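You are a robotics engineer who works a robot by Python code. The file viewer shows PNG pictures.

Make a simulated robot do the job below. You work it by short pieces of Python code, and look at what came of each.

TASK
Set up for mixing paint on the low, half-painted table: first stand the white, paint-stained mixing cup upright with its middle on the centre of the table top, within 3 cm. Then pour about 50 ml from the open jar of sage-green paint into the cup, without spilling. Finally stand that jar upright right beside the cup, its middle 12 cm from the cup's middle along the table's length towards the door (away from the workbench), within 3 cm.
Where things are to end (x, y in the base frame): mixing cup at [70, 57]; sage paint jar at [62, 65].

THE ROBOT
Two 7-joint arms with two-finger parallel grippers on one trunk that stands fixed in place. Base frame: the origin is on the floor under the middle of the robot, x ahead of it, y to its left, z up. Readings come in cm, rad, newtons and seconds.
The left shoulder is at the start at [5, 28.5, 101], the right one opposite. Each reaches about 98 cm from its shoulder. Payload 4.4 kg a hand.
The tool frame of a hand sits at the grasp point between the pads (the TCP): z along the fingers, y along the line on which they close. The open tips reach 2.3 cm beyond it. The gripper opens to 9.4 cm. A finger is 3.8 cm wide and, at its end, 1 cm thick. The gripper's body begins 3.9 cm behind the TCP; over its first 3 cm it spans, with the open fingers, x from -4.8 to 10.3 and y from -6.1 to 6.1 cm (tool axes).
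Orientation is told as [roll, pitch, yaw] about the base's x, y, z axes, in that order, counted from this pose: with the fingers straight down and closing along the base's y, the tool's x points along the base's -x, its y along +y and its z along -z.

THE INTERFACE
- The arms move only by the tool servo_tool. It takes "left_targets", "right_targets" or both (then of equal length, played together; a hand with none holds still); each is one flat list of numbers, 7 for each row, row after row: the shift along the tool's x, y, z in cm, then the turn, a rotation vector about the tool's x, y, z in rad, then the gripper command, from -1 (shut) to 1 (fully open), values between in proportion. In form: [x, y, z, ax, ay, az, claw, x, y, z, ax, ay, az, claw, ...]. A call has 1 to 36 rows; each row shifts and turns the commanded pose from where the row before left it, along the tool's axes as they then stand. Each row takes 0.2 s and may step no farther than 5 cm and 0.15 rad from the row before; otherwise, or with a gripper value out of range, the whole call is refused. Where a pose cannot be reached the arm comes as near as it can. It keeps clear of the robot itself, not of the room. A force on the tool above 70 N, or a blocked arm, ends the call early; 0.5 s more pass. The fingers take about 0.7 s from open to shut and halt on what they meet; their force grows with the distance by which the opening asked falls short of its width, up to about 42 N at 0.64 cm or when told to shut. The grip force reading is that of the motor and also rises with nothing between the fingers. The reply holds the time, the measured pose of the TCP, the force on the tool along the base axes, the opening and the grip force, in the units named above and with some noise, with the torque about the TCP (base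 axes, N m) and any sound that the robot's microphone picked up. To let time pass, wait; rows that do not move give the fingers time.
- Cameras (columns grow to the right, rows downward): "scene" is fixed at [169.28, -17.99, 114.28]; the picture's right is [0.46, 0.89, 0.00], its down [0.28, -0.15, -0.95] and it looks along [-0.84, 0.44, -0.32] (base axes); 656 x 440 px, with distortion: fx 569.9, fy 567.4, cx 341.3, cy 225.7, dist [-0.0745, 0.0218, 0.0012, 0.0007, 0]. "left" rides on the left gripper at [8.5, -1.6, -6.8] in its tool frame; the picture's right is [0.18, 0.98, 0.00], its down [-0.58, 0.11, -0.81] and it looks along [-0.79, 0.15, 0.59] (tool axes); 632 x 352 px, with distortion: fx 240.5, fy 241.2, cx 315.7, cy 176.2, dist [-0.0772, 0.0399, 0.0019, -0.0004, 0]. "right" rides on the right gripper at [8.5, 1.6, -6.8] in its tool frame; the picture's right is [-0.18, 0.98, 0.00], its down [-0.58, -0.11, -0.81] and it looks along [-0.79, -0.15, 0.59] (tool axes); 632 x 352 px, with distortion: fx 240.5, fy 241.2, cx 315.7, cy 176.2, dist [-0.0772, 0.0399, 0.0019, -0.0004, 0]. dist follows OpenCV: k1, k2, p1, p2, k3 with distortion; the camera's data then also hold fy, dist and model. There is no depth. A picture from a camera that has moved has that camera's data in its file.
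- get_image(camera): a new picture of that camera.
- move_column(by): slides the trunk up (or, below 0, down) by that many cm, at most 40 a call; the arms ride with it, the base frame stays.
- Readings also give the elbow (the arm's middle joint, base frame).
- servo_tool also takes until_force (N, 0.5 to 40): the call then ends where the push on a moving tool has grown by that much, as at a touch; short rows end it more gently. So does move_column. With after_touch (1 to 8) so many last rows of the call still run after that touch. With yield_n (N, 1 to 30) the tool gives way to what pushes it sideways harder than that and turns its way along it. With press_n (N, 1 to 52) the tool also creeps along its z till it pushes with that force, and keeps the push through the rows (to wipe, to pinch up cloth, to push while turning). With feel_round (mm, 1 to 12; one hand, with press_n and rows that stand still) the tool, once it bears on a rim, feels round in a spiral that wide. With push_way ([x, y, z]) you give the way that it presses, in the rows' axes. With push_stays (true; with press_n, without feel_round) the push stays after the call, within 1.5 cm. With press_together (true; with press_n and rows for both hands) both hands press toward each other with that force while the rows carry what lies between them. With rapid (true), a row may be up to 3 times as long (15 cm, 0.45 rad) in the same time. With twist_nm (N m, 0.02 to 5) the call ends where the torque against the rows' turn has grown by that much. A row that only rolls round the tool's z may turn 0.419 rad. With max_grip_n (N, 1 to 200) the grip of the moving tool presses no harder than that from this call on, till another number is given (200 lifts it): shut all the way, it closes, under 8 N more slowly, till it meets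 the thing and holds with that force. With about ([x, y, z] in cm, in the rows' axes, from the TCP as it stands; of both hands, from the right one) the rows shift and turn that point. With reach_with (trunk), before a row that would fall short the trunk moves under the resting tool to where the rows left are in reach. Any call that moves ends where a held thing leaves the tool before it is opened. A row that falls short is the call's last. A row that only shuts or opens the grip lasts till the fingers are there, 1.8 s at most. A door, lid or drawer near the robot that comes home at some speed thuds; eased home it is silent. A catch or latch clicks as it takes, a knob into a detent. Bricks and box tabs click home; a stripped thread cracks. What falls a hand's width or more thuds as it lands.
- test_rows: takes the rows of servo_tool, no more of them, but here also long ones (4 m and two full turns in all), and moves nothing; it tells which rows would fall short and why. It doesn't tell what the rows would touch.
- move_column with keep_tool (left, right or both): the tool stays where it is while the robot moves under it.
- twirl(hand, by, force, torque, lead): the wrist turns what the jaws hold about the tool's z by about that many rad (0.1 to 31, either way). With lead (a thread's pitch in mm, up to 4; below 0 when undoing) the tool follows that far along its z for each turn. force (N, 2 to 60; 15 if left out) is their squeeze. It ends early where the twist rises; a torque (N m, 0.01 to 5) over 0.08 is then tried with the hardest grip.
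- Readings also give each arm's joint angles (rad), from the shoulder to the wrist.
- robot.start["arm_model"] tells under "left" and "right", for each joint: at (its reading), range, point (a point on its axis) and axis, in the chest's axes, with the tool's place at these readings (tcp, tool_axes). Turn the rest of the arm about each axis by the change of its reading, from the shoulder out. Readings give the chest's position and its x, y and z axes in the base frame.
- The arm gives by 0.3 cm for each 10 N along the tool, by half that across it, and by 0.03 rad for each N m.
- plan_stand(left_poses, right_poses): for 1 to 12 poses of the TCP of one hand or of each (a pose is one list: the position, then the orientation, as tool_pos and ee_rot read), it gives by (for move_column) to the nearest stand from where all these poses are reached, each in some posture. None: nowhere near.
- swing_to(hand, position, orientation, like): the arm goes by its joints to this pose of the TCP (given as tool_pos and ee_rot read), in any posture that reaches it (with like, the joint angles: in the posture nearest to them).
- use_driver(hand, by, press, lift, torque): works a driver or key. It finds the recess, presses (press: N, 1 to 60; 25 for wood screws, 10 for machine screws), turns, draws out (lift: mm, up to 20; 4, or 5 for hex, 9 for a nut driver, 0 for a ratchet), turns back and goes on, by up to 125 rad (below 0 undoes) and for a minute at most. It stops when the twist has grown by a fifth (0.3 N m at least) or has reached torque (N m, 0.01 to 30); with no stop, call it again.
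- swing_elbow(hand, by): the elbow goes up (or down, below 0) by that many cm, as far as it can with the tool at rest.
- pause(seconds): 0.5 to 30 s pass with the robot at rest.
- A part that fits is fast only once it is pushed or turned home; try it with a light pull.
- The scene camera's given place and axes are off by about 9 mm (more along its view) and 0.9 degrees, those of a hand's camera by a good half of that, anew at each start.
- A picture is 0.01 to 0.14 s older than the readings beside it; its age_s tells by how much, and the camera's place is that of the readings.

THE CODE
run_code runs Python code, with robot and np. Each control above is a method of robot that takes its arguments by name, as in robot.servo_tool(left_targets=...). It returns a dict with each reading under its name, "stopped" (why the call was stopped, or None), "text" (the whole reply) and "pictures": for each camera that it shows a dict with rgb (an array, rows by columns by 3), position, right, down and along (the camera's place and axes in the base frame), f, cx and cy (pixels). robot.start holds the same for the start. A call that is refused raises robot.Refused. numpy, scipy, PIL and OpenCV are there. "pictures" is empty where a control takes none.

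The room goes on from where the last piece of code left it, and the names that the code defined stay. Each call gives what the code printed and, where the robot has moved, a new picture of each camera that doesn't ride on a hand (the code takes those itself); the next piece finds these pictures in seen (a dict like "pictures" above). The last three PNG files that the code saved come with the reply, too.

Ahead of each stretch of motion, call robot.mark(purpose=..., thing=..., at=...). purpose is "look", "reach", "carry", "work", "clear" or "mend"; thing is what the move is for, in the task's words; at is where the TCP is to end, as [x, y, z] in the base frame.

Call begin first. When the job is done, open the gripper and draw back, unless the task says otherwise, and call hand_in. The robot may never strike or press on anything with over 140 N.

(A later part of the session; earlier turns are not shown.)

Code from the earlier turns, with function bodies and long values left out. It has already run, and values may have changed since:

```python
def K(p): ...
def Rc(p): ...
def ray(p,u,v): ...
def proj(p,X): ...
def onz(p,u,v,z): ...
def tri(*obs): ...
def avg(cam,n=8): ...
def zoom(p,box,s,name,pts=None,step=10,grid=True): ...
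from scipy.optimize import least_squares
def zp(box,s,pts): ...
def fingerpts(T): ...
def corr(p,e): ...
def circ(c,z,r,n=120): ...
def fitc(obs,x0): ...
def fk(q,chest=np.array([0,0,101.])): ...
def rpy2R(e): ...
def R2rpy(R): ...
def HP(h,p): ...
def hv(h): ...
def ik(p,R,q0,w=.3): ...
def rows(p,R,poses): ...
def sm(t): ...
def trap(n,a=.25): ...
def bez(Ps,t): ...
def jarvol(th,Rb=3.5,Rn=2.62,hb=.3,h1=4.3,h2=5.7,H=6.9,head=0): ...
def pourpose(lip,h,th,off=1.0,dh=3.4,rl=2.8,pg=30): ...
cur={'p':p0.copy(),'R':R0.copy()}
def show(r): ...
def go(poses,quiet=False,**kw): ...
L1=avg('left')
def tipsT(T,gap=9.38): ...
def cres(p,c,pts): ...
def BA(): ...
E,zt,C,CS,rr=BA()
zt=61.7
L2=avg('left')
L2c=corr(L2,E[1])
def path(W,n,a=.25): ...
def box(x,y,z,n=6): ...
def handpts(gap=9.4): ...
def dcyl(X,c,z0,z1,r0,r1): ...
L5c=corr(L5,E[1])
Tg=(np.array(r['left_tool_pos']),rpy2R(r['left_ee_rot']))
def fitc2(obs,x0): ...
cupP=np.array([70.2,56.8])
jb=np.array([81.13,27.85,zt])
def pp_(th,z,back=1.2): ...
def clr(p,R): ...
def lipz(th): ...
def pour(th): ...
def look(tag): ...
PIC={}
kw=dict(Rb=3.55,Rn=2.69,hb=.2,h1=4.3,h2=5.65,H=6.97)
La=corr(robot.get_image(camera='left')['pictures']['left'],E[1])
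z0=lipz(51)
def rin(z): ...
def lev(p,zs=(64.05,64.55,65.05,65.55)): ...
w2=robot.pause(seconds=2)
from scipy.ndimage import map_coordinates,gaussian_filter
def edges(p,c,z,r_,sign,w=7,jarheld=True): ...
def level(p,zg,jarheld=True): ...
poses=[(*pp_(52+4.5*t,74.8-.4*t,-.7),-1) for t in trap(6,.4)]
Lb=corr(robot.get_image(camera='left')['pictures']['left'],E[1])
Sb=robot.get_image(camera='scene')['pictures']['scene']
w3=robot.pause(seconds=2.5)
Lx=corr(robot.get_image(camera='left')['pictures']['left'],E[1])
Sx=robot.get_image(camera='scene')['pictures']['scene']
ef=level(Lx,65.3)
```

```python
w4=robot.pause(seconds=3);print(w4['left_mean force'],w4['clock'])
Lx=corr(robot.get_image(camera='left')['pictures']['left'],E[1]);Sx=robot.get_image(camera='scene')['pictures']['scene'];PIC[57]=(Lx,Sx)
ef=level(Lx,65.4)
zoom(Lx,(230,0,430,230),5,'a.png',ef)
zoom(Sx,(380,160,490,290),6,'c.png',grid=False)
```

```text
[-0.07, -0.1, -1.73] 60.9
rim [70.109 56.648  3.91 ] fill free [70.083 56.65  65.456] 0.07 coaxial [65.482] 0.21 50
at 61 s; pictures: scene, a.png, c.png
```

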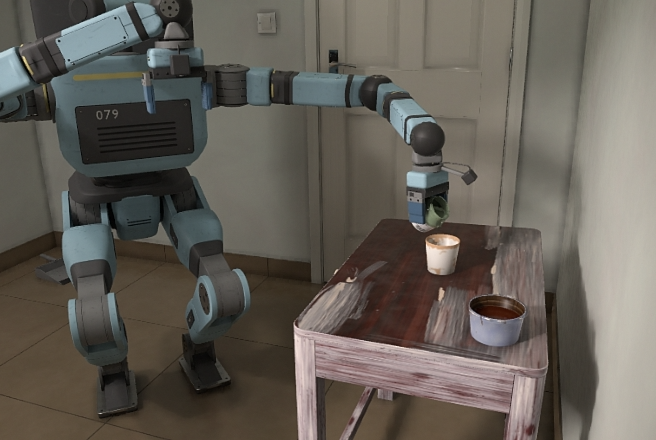

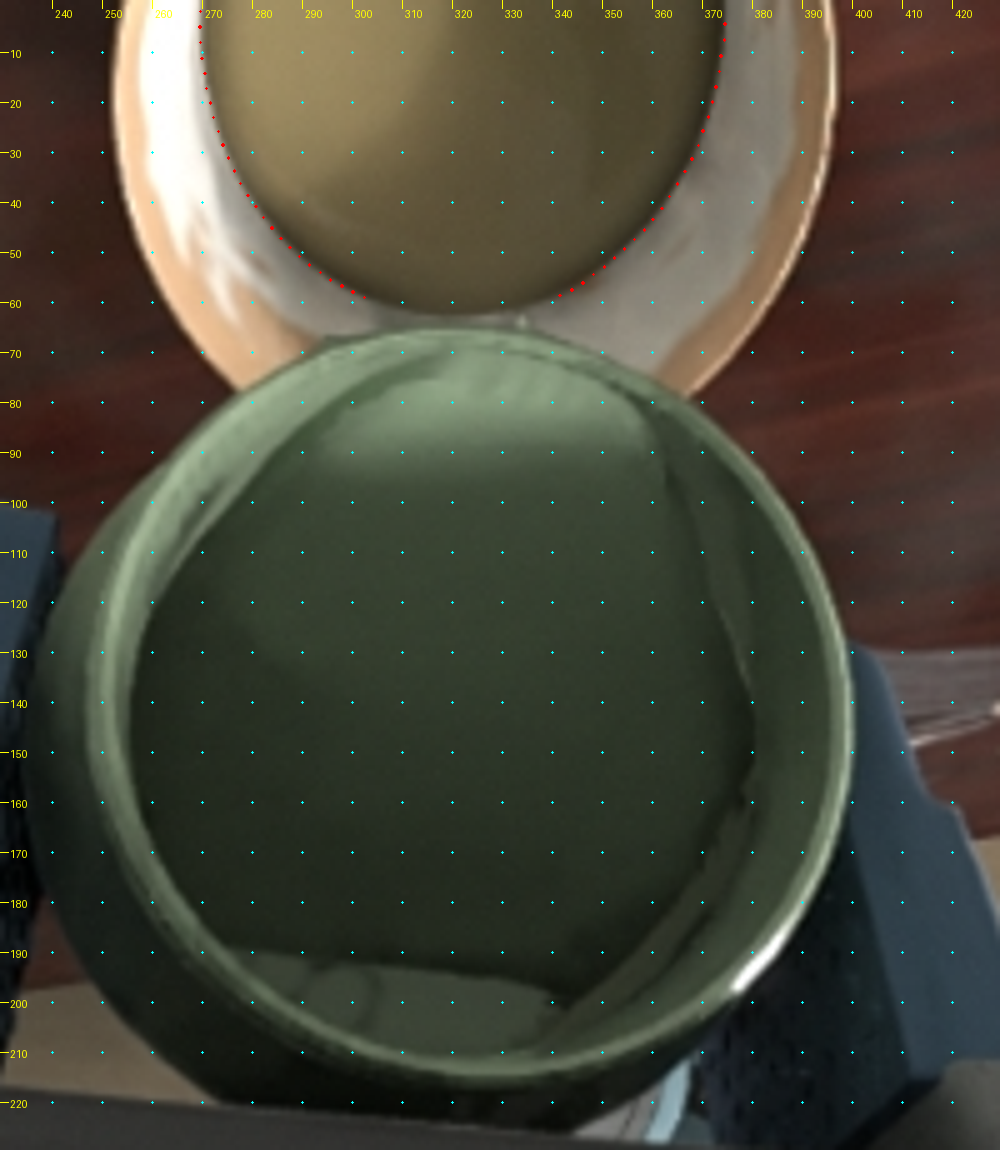

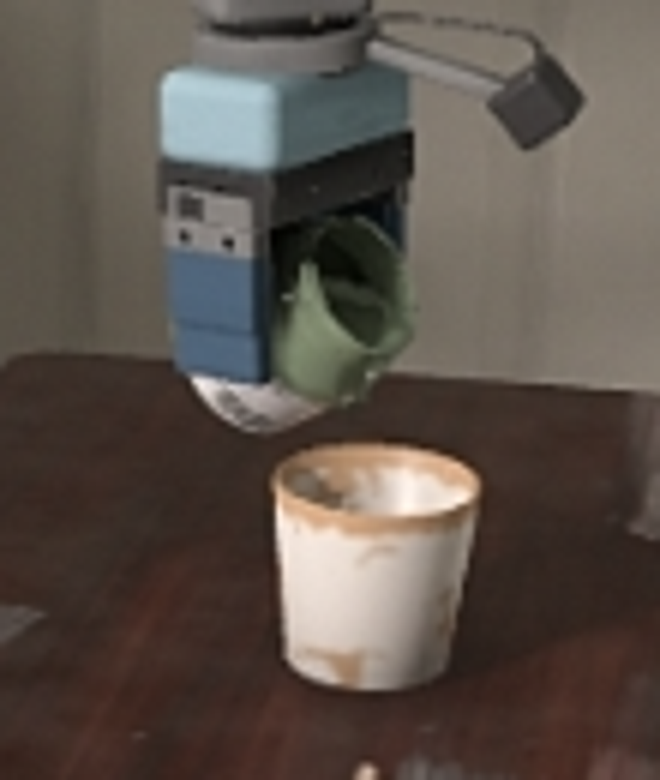

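```python
Tn=(np.array(w4['left_tool_pos']),rpy2R(w4['left_ee_rot']))
def tojar(X,T): return (Tg[1]@(T[1].T@(X-T[0]))+Tg[0])-jb
th=np.degrees(np.arccos((Tn[1]@Tg[1].T)[2,2]));print('tilt',th)
for uv in[(285,190),(305,192),(325,194.5)]:
    o,d=ray(Lx,*uv);a=tojar(o,Tn);b=tojar(o+d,Tn)-a
    for hb in(.2,.4):
        X=a+b*(hb-a[2])/b[2];t=np.radians(th);hd=(2.69-X[0])*np.sin(t)-(6.97-hb)*np.cos(t)
        k2=dict(kw,hb=hb)
        print(uv,hb,X,'head',round(hd,2),'V',round(jarvol(th,head=hd,**k2),1),'V0',round(jarvol(22.1,head=-1.16,**k2),1))
# cup wall marks from two views at the first place
zoom(L1,(250,0,380,110),8,'a.png');zoom(L2,(220,45,415,230),6,'b.png')
cs=cupP.copy();cupP=np.array([69.68,35.65])
level(corr(L1,E[1]),64.2,False);level(L2c,64.1,False);cupP=cs
```

```text
tilt 56.72297461646833
(285, 190) 0.2 [-1.883  0.938  0.2  ] head 0.11 V 108.9 V0 170.5
(285, 190) 0.4 [-1.893  0.946  0.4  ] head 0.23 V 108.0 V0 162.5
(305, 192) 0.2 [-1.873 -0.323  0.2  ] head 0.1 V 108.5 V0 170.5
(305, 192) 0.4 [-1.883 -0.298  0.4  ] head 0.22 V 107.6 V0 162.5
(325, 194.5) 0.2 [-1.895 -1.619  0.2  ] head 0.12 V 109.4 V0 170.5
(325, 194.5) 0.4 [-1.904 -1.577  0.4  ] head 0.24 V 108.4 V0 162.5
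rim [69.661 35.703  3.9  ] fill free [69.919 35.708 63.906] 0.59 coaxial [64.188] 0.63 120
rim [69.708 35.644  3.867] fill free [69.734 35.652 64.081] 0.1 coaxial [64.094] 0.28 106
at 61 s; pictures: a.png, b.png
```

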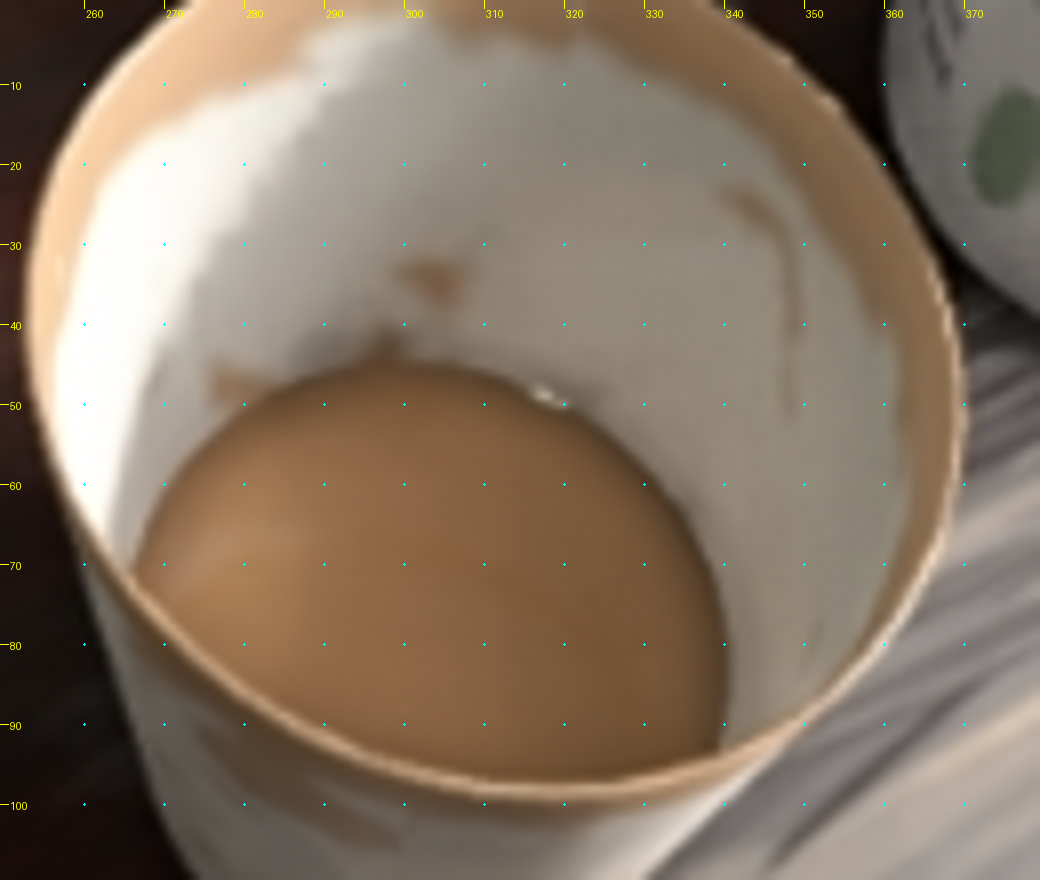

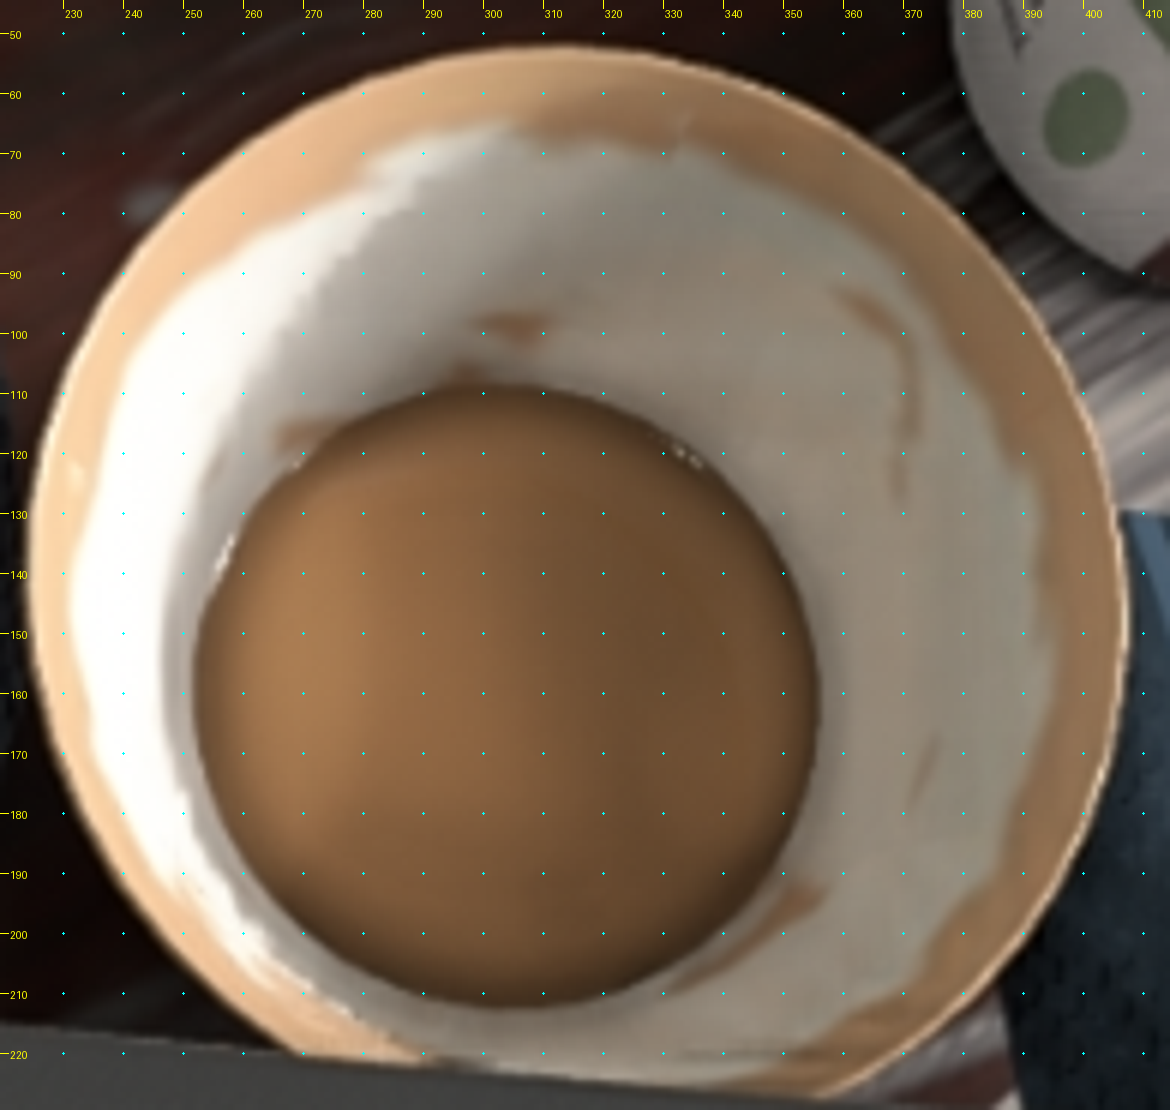

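```python
def backpose(th):
    z=float(np.interp(th,[0,10,20,30,38,45,52,56.5],[77.2,77.25,77.05,76.65,76.2,75.65,74.9,74.4]))
    return pp_(th,z,float(np.interp(th,[0,35,56.5],[.9,-.7,-.7])))
A=[(*backpose(56.5-9.5*t),-1) for t in trap(5,.4)]
B=[(*backpose(47*(1-t)),-1) for t in trap(14,.3)]
print([round(clr(p,R),2) for p,R,_ in A+B]);assert min(clr(p,R) for p,R,_ in A+B)>.65
robot.mark(purpose='work',thing='end the pour: right the sage paint jar over the cup',at=[float(x) for x in B[-1][0]])
r=go(A+[A[-1]]*12+B)
look('up')
```

```text
[np.float64(0.88), np.float64(0.9), np.float64(0.93), np.float64(0.99), np.float64(1.01), np.float64(1.03), np.float64(1.06), np.float64(1.07), np.float64(1.1), np.float64(1.07), np.float64(1.06), np.float64(1.04), np.float64(1.04), np.float64(1.02), np.float64(1.02), np.float64(0.98), np.float64(0.97), np.float64(0.97), np.float64(0.98)]
{'stopped': None, 'clock': 67.5, 'left_tool_pos': [65.77, 55.2, 73.92], 'left_ee_rot': [0.002, 1.044, -2.789], 'left_contact_force': [-0.1, -0.3, -1.6], 'left_wrist_torque': [0.0, 0.0, -0.03], 'left_finger_gap': 7.3, 'left_grasp_force': 16.9, 'left_joint angles': [1.258, 1.255, -1.642, 1.756, 0.236, -0.815, -1.581], 'left_elbow': [19.07, 67.74, 95.95], 'chest position': [-0.0, 0.03, 100.52]}
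left joints allow a turn about the tool's z of: [1.745, -6.283]
err [ 0.083 -0.016  0.105] [-0.002  0.003  0.002]
at 68 s; pictures: scene, a.png, b.png, c.png
```

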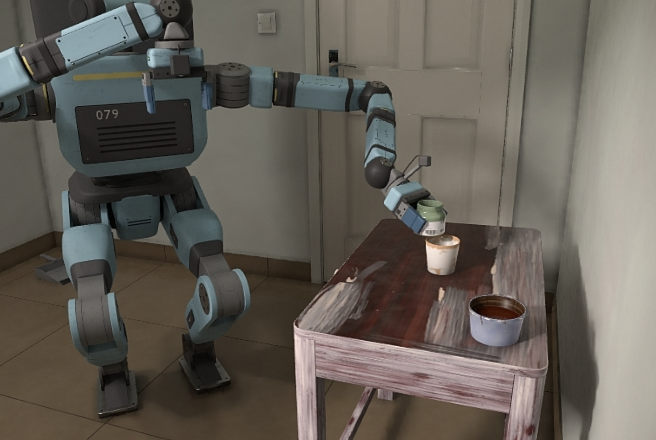

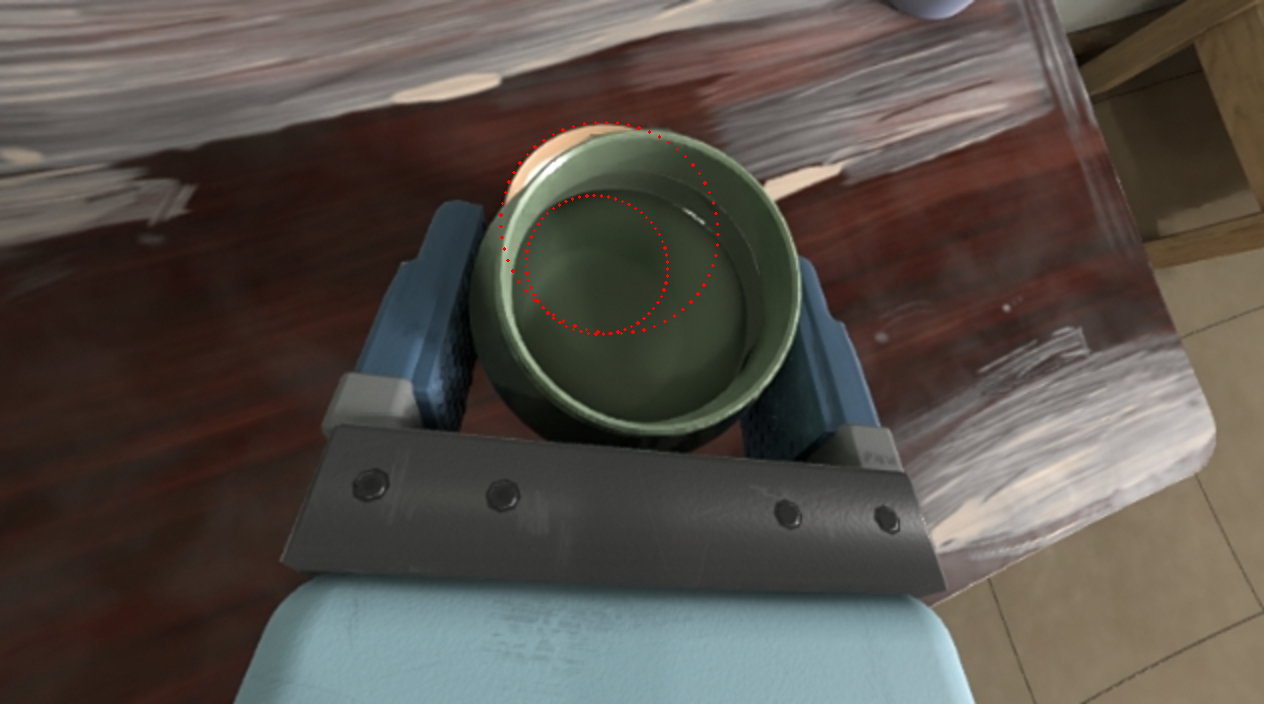

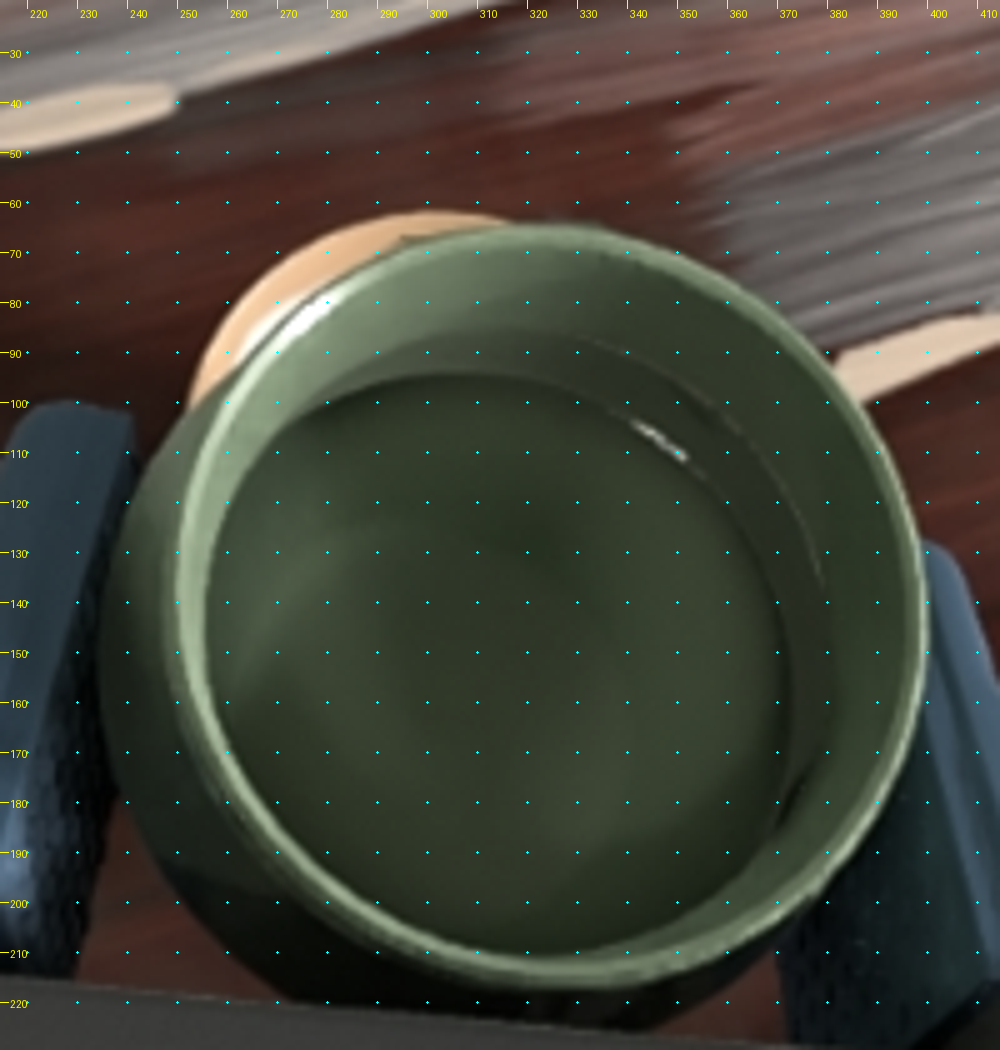

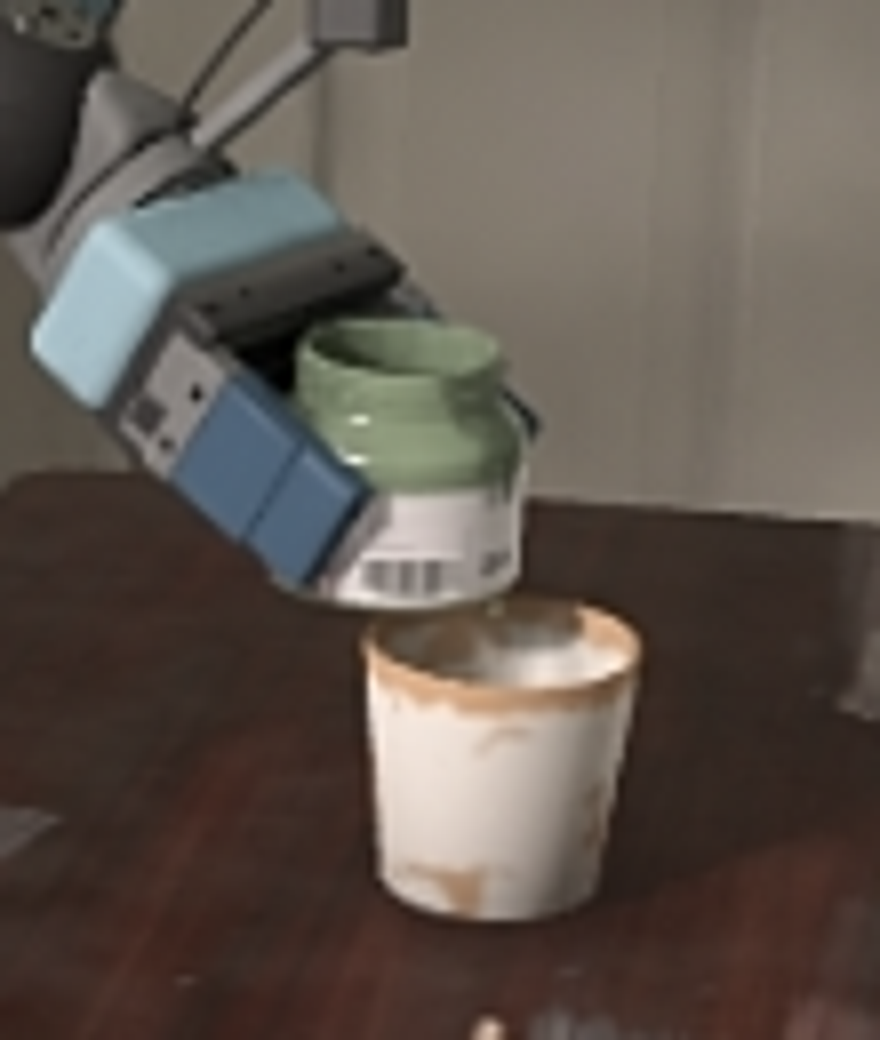

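```python
w5=robot.pause(seconds=2.5);print(w5['left_mean force'],w5['clock'])
Sx=avg('scene',4);zoom(Sx,(400,185,475,280),11,'c.png',grid=False)
cs_=[onz(C['S'],*uv,zt) for uv in [(293.5,328),(381,218),(541,229),(547.5,371)]]
e1=onz(C['S'],376,223.7,zt)-onz(C['S'],302,311,zt);e2=onz(C['S'],541,235,zt)-onz(C['S'],547.3,358,zt)
u_=e1/np.linalg.norm(e1)+e2/np.linalg.norm(e2);u_/=np.linalg.norm(u_);print(np.mean(cs_,0),u_)
jarT=cupP+12*u_[:2];print(jarT)
Rp=HP(20,30);baseT=(jb-Tg[0])@Tg[1]
gp=np.r_[jarT,zt]-Rp@baseT;a=cur['p'].copy();e=gp+[0,0,.8]
poses=[(bez([a,a+[-3,5,.6],np.r_[e[:2],74.5],e+[0,0,4],e],t),Rp,-1) for t in trap(16,.3)]
print(gp,[round(float(clr(p,R)),2) for p,R,_ in poses])
print(robot.test_rows(left_targets=rows(cur['p'],cur['R'],poses))['text'])
```

```text
[0.0, -0.21, -1.79] 70.6
[70.667 56.629 61.7  ] [-0.715  0.699  0.   ]
[61.619 65.188]
[60.606 64.884 65.274] [1.0, 1.06, 1.15, 1.22, 1.2, 1.21, 1.86, 2.57, 2.8, 2.87, 2.8, 2.82, 2.98, 3.07, 3.12, 3.14]
every row is in reach
at 71 s; pictures: scene, c.png
```

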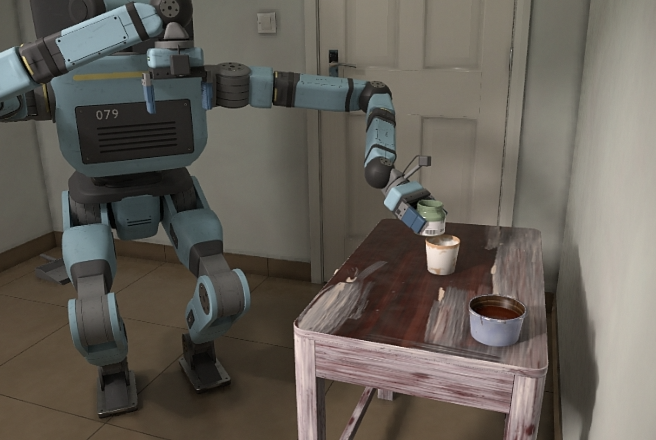

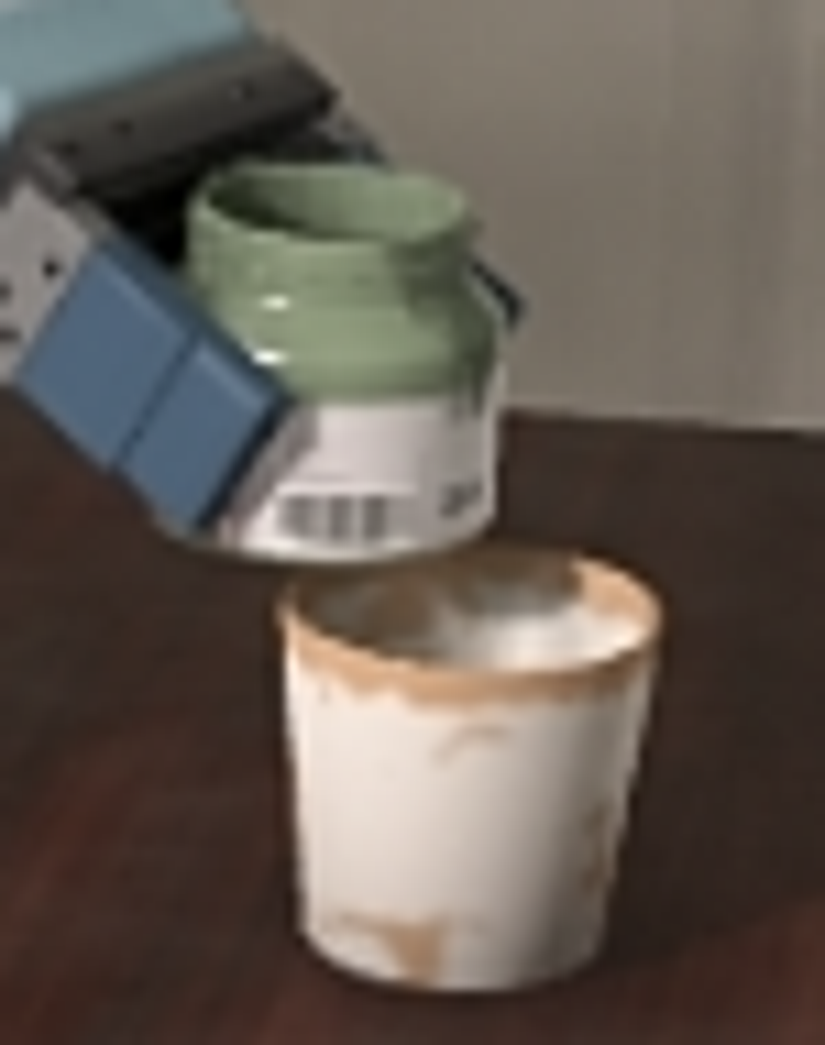

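```python
robot.mark(purpose='carry',thing='sage paint jar',at=[float(x) for x in gp])
r=go(poses)
L9=corr(avg('left',6),E[1]);S9=avg('scene',6)
zoom(L9,(0,0,632,352),2,'a.png',proj(L9,circ(cupP,69.2,3.9,60)),grid=False)
zoom(L9,(400,40,632,260),5,'b.png',lev(L9,(64.12,65.53)))
zoom(S9,(380,185,490,295),8,'c.png',grid=False)
```

```text
{'stopped': None, 'clock': 74.1, 'left_tool_pos': [60.54, 64.79, 66.03], 'left_ee_rot': [0.001, 1.044, -2.789], 'left_contact_force': [-0.1, 0.1, -1.6], 'left_wrist_torque': [0.0, 0.02, -0.02], 'left_finger_gap': 7.3, 'left_grasp_force': 17.2, 'left_joint angles': [1.089, 1.353, -1.665, 1.63, -0.023, -0.578, -1.346], 'left_elbow': [14.96, 69.29, 95.34], 'chest position': [0.08, 0.03, 100.77]}
left joints allow a turn about the tool's z of: [2.094, -6.283]
err [-0.066 -0.094 -0.044] [-0.002  0.003  0.003]
at 74 s; pictures: scene, a.png, b.png, c.png
```

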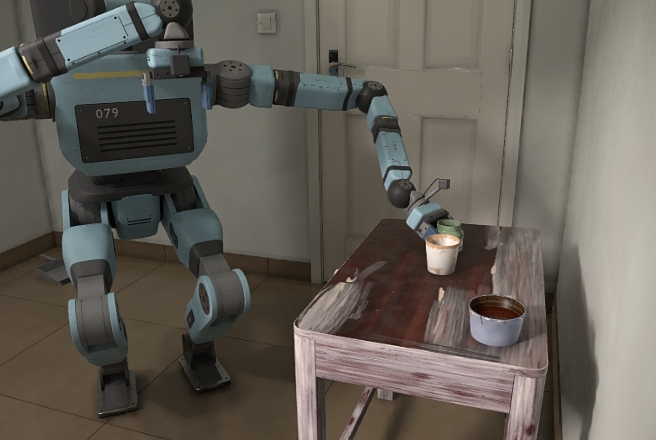

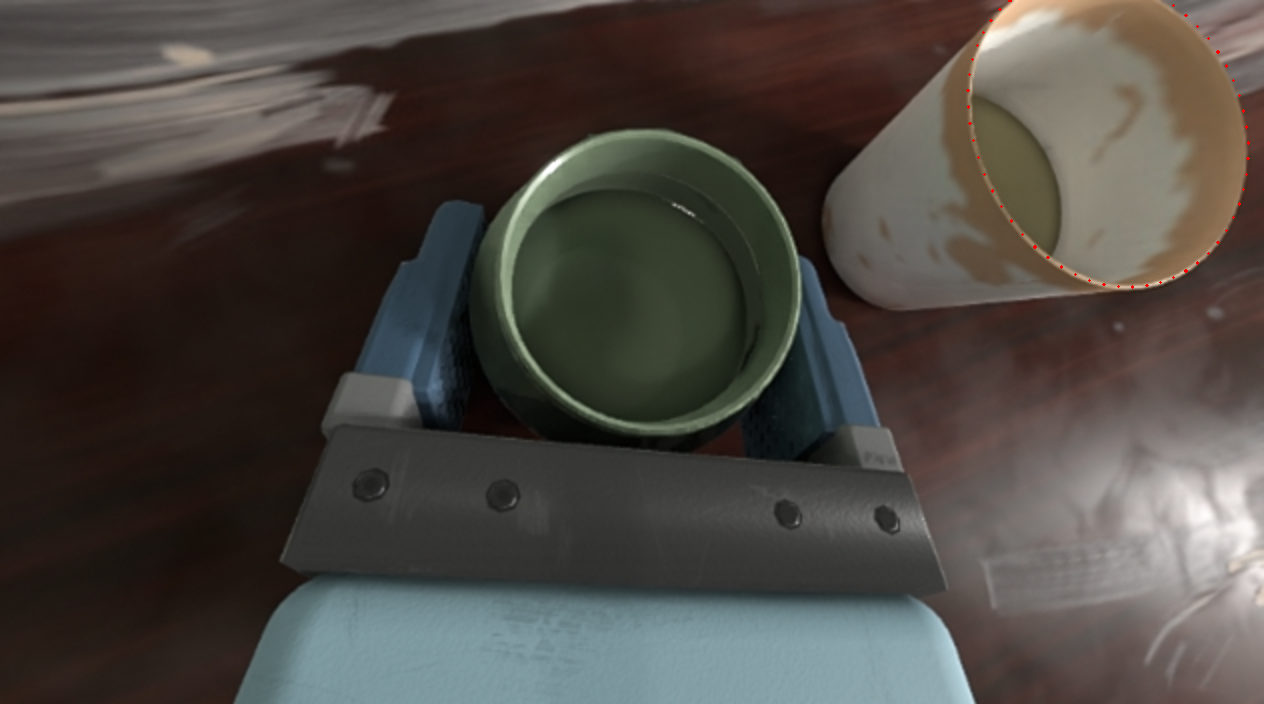

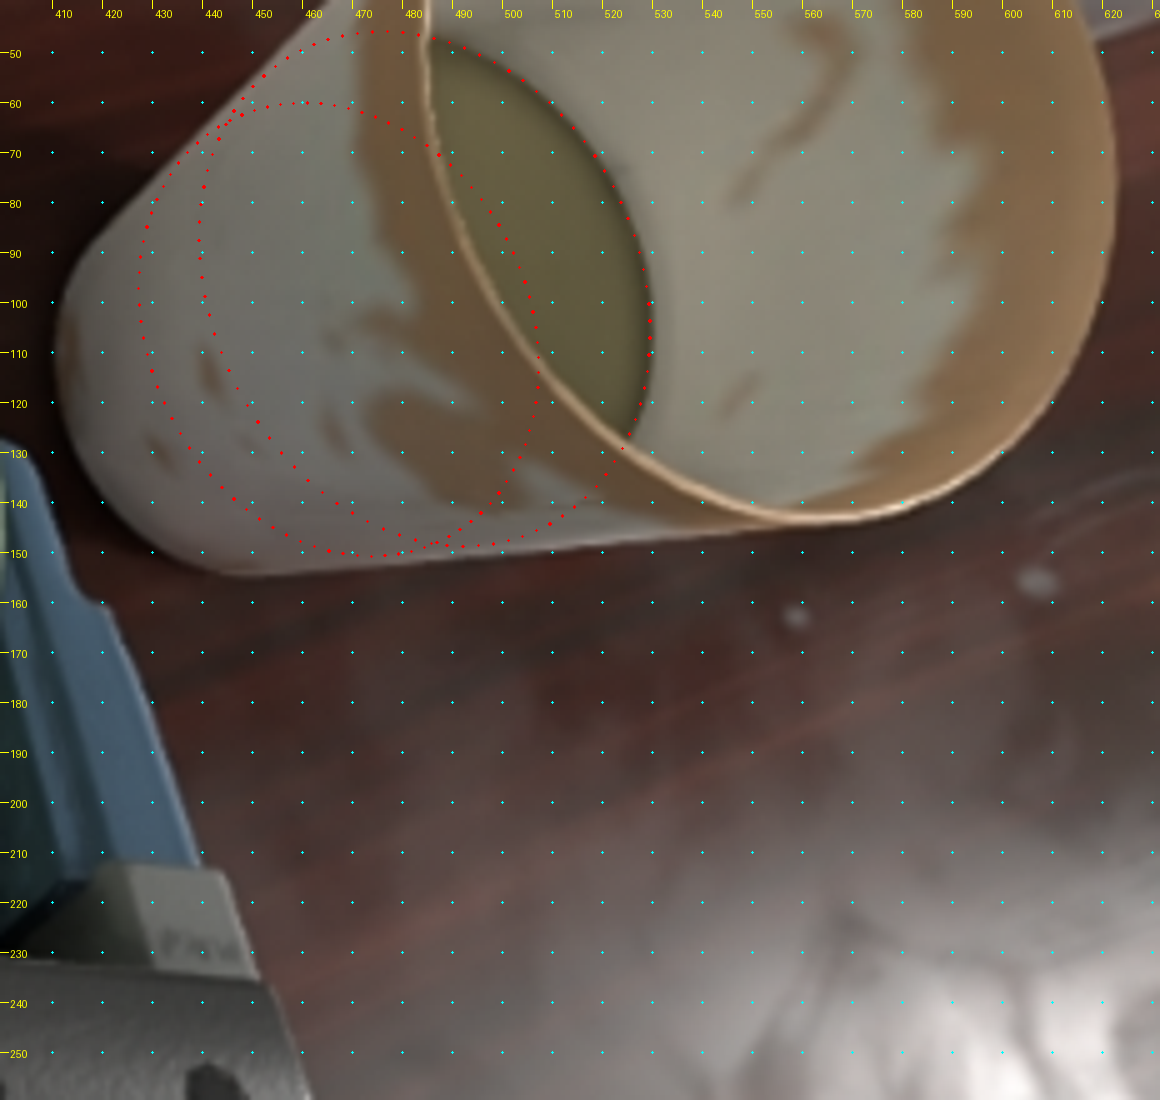

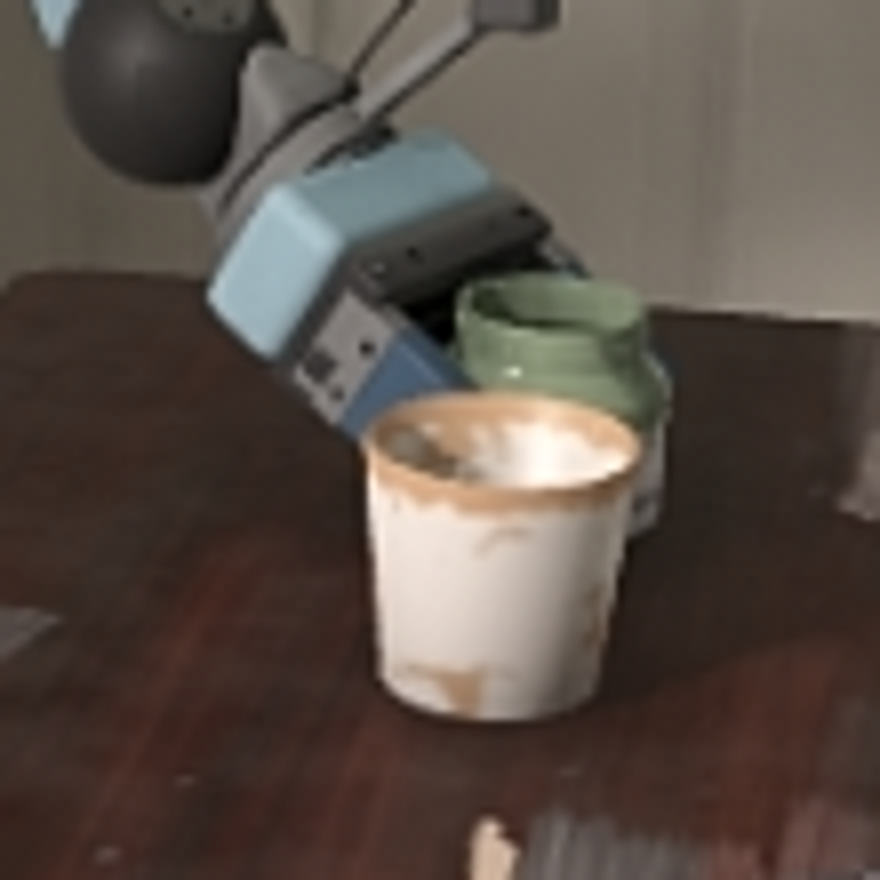

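```python
r=go([(e+[0,0,-d],Rp,-1) for d in (.25,.45,.6,.75,.9,1.05)],until_force=3)
```

```text
{'stopped': "stopped in row 6 (left hand): the force on the tool changed by as much as was asked; the commanded pose now lies on the row's line, as far along as the tool got", 'clock': 76.3, 'left_tool_pos': [60.6, 64.79, 65.28], 'left_ee_rot': [-0.001, 1.045, -2.791], 'left_contact_force': [0.5, 0.3, 0.5], 'left_wrist_torque': [0.04, -0.02, 0.02], 'left_finger_gap': 7.3, 'left_grasp_force': 16.6, 'left_joint angles': [1.072, 1.34, -1.662, 1.616, -0.049, -0.578, -1.319], 'left_elbow': [14.88, 68.96, 95.26], 'chest position': [0.07, 0.02, 100.77]}
left joints allow a turn about the tool's z of: [2.094, -6.283]
stopped in row 6 (left hand): the force on the tool changed by as much as was asked; the commanded pose now lies on the row's line, as far along as the tool got
err [-0.006 -0.094  0.256] [-0.     0.002  0.002]
at 76 s; pictures: scene
```

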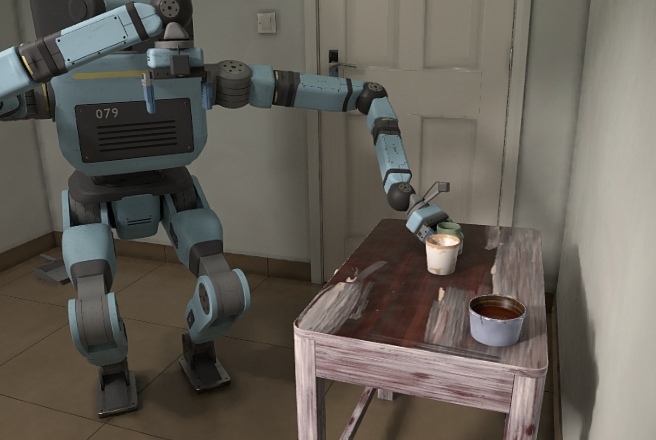

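```python
cur['p']=gp.copy();cur['R']=Rp;a=gp.copy();zb=Rp[:,2]
end=a-14*zb+[0,0,8]
poses=[(bez([a,a-8*zb,a-13*zb+[0,0,1],end],t),Rp,1) for t in trap(13,.35)]
print([(round(float(dcyl(handpts()@R.T+p,cupP,zt,69.25,3.1,3.95)),1),round(float(dcyl(handpts()@R.T+p,jarT,zt,66.2,3.7,3.7)),1)) for p,R,_ in poses])
print(robot.test_rows(left_targets=rows(a,Rp,poses))['text'])
robot.mark(purpose='clear',thing='sage paint jar',at=[float(x) for x in end])
r=go([(a,Rp,1)]);assert r['left_finger_gap']>9.1
r=go(poses)
Lf=corr(avg('left',6),E[1]);Sf=avg('scene',6);Rf=corr(avg('right',6),E[2])
fp=np.vstack([circ(cupP,69.2,3.9,50),circ(cupP,zt,3.1,50),circ(jarT,68.67,2.83,50),circ(jarT,zt+.2,3.62,50)])
zoom(Lf,(0,0,632,352),2,'a.png',proj(Lf,fp),grid=False)
zoom(Sf,(400,200,490,295),9,'b.png',proj(C['S'],fp),grid=False)
zoom(Sf,(280,150,560,390),4,'c.png',grid=False)
```

```text
[(2.5, 0.9), (2.9, 0.9), (3.7, 1.1), (4.9, 1.9), (6.5, 3.5), (8.2, 5.4), (10.0, 7.3), (11.7, 9.1), (13.4, 11.0), (14.7, 12.5), (15.6, 13.7), (16.1, 14.4), (16.3, 14.6)]
every row is in reach
{'stopped': None, 'clock': 77.1, 'left_tool_pos': [60.61, 64.78, 65.27], 'left_ee_rot': [-0.001, 1.045, -2.791], 'left_contact_force': [0.6, 0.0, 0.8], 'left_mean force': [-0.19, 0.27, 0.07], 'left_wrist_torque': [0.01, 0.02, -0.01], 'left_finger_gap': 9.4, 'left_grasp_force': 0.0, 'left_joint angles': [1.072, 1.34, -1.662, 1.616, -0.049, -0.578, -1.319], 'left_elbow': [14.88, 68.96, 95.26], 'chest position': [0.07, 0.02, 100.77]}
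left joints allow a turn about the tool's z of: [2.094, -6.283]
err [ 0.004 -0.104 -0.004] [-0.     0.002  0.002]
{'stopped': None, 'clock': 80.0, 'left_tool_pos': [49.14, 60.63, 80.12], 'left_ee_rot': [0.0, 1.044, -2.792], 'left_contact_force': [0.6, 0.5, 0.5], 'left_wrist_torque': [0.02, 0.02, 0.01], 'left_finger_gap': 9.4, 'left_grasp_force': 0.0, 'left_joint angles': [1.112, 1.71, -1.501, 2.131, 0.237, -0.737, -1.606], 'left_elbow': [1.62, 70.26, 102.51], 'chest position': [0.07, 0.02, 100.77]}
left joints allow a turn about the tool's z of: [1.396, -4.712]
err [-0.072 -0.107 -0.154] [-0.001  0.003  0.001]
at 80 s; pictures: scene, a.png, b.png, c.png
```

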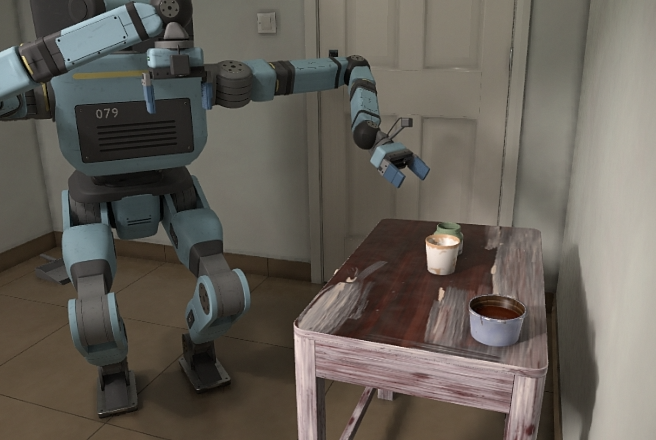

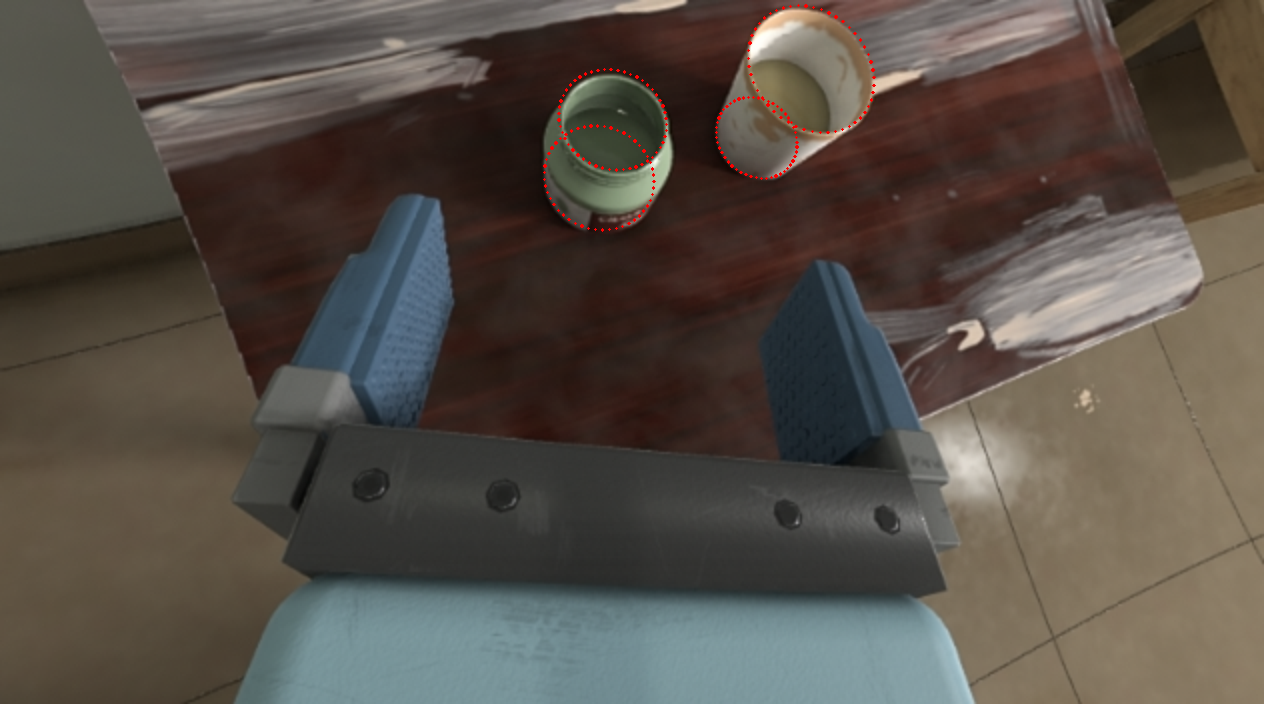

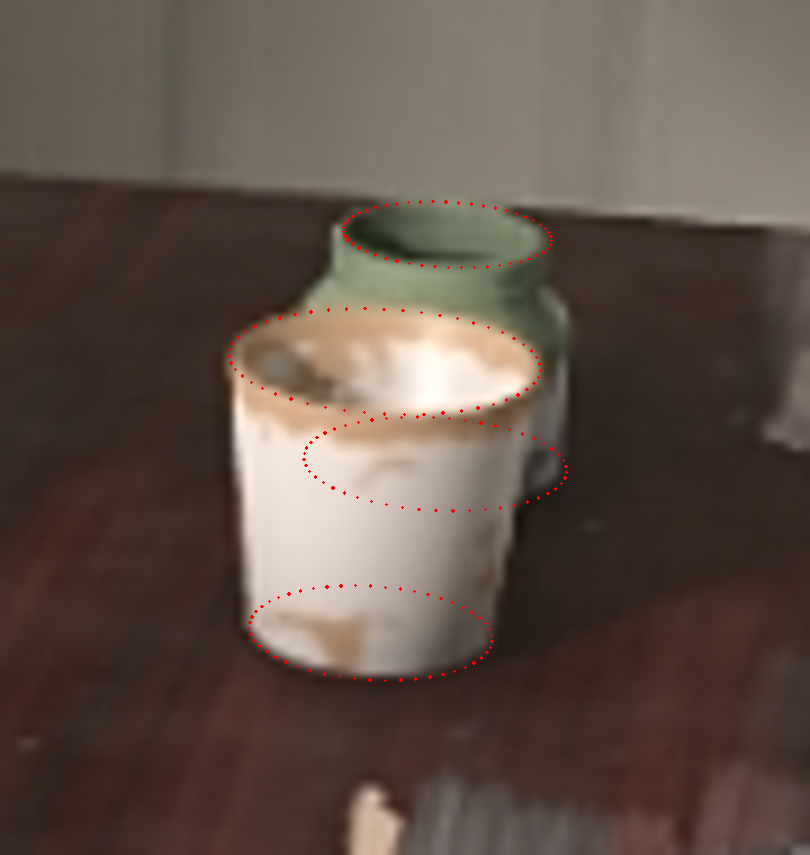

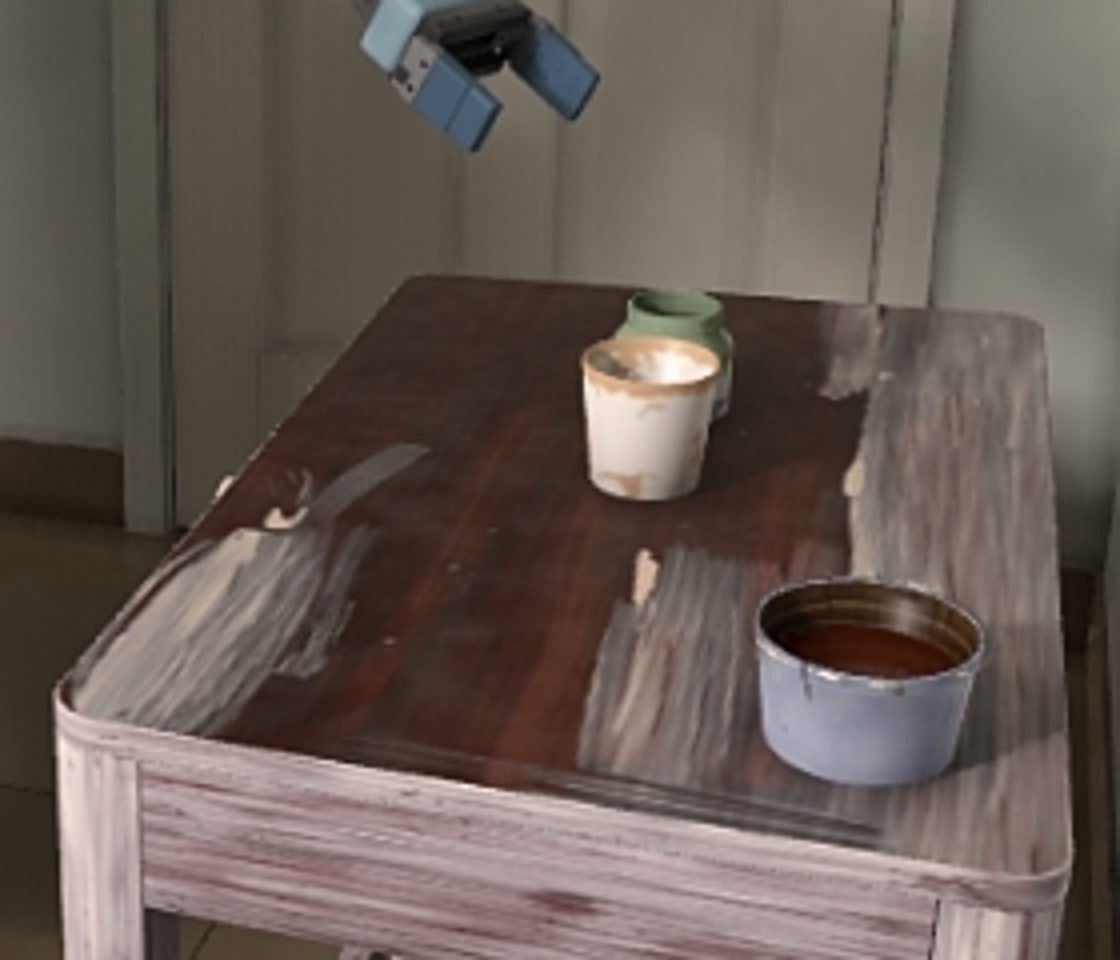

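Request:
hand_in()

```text
Handed in.
```

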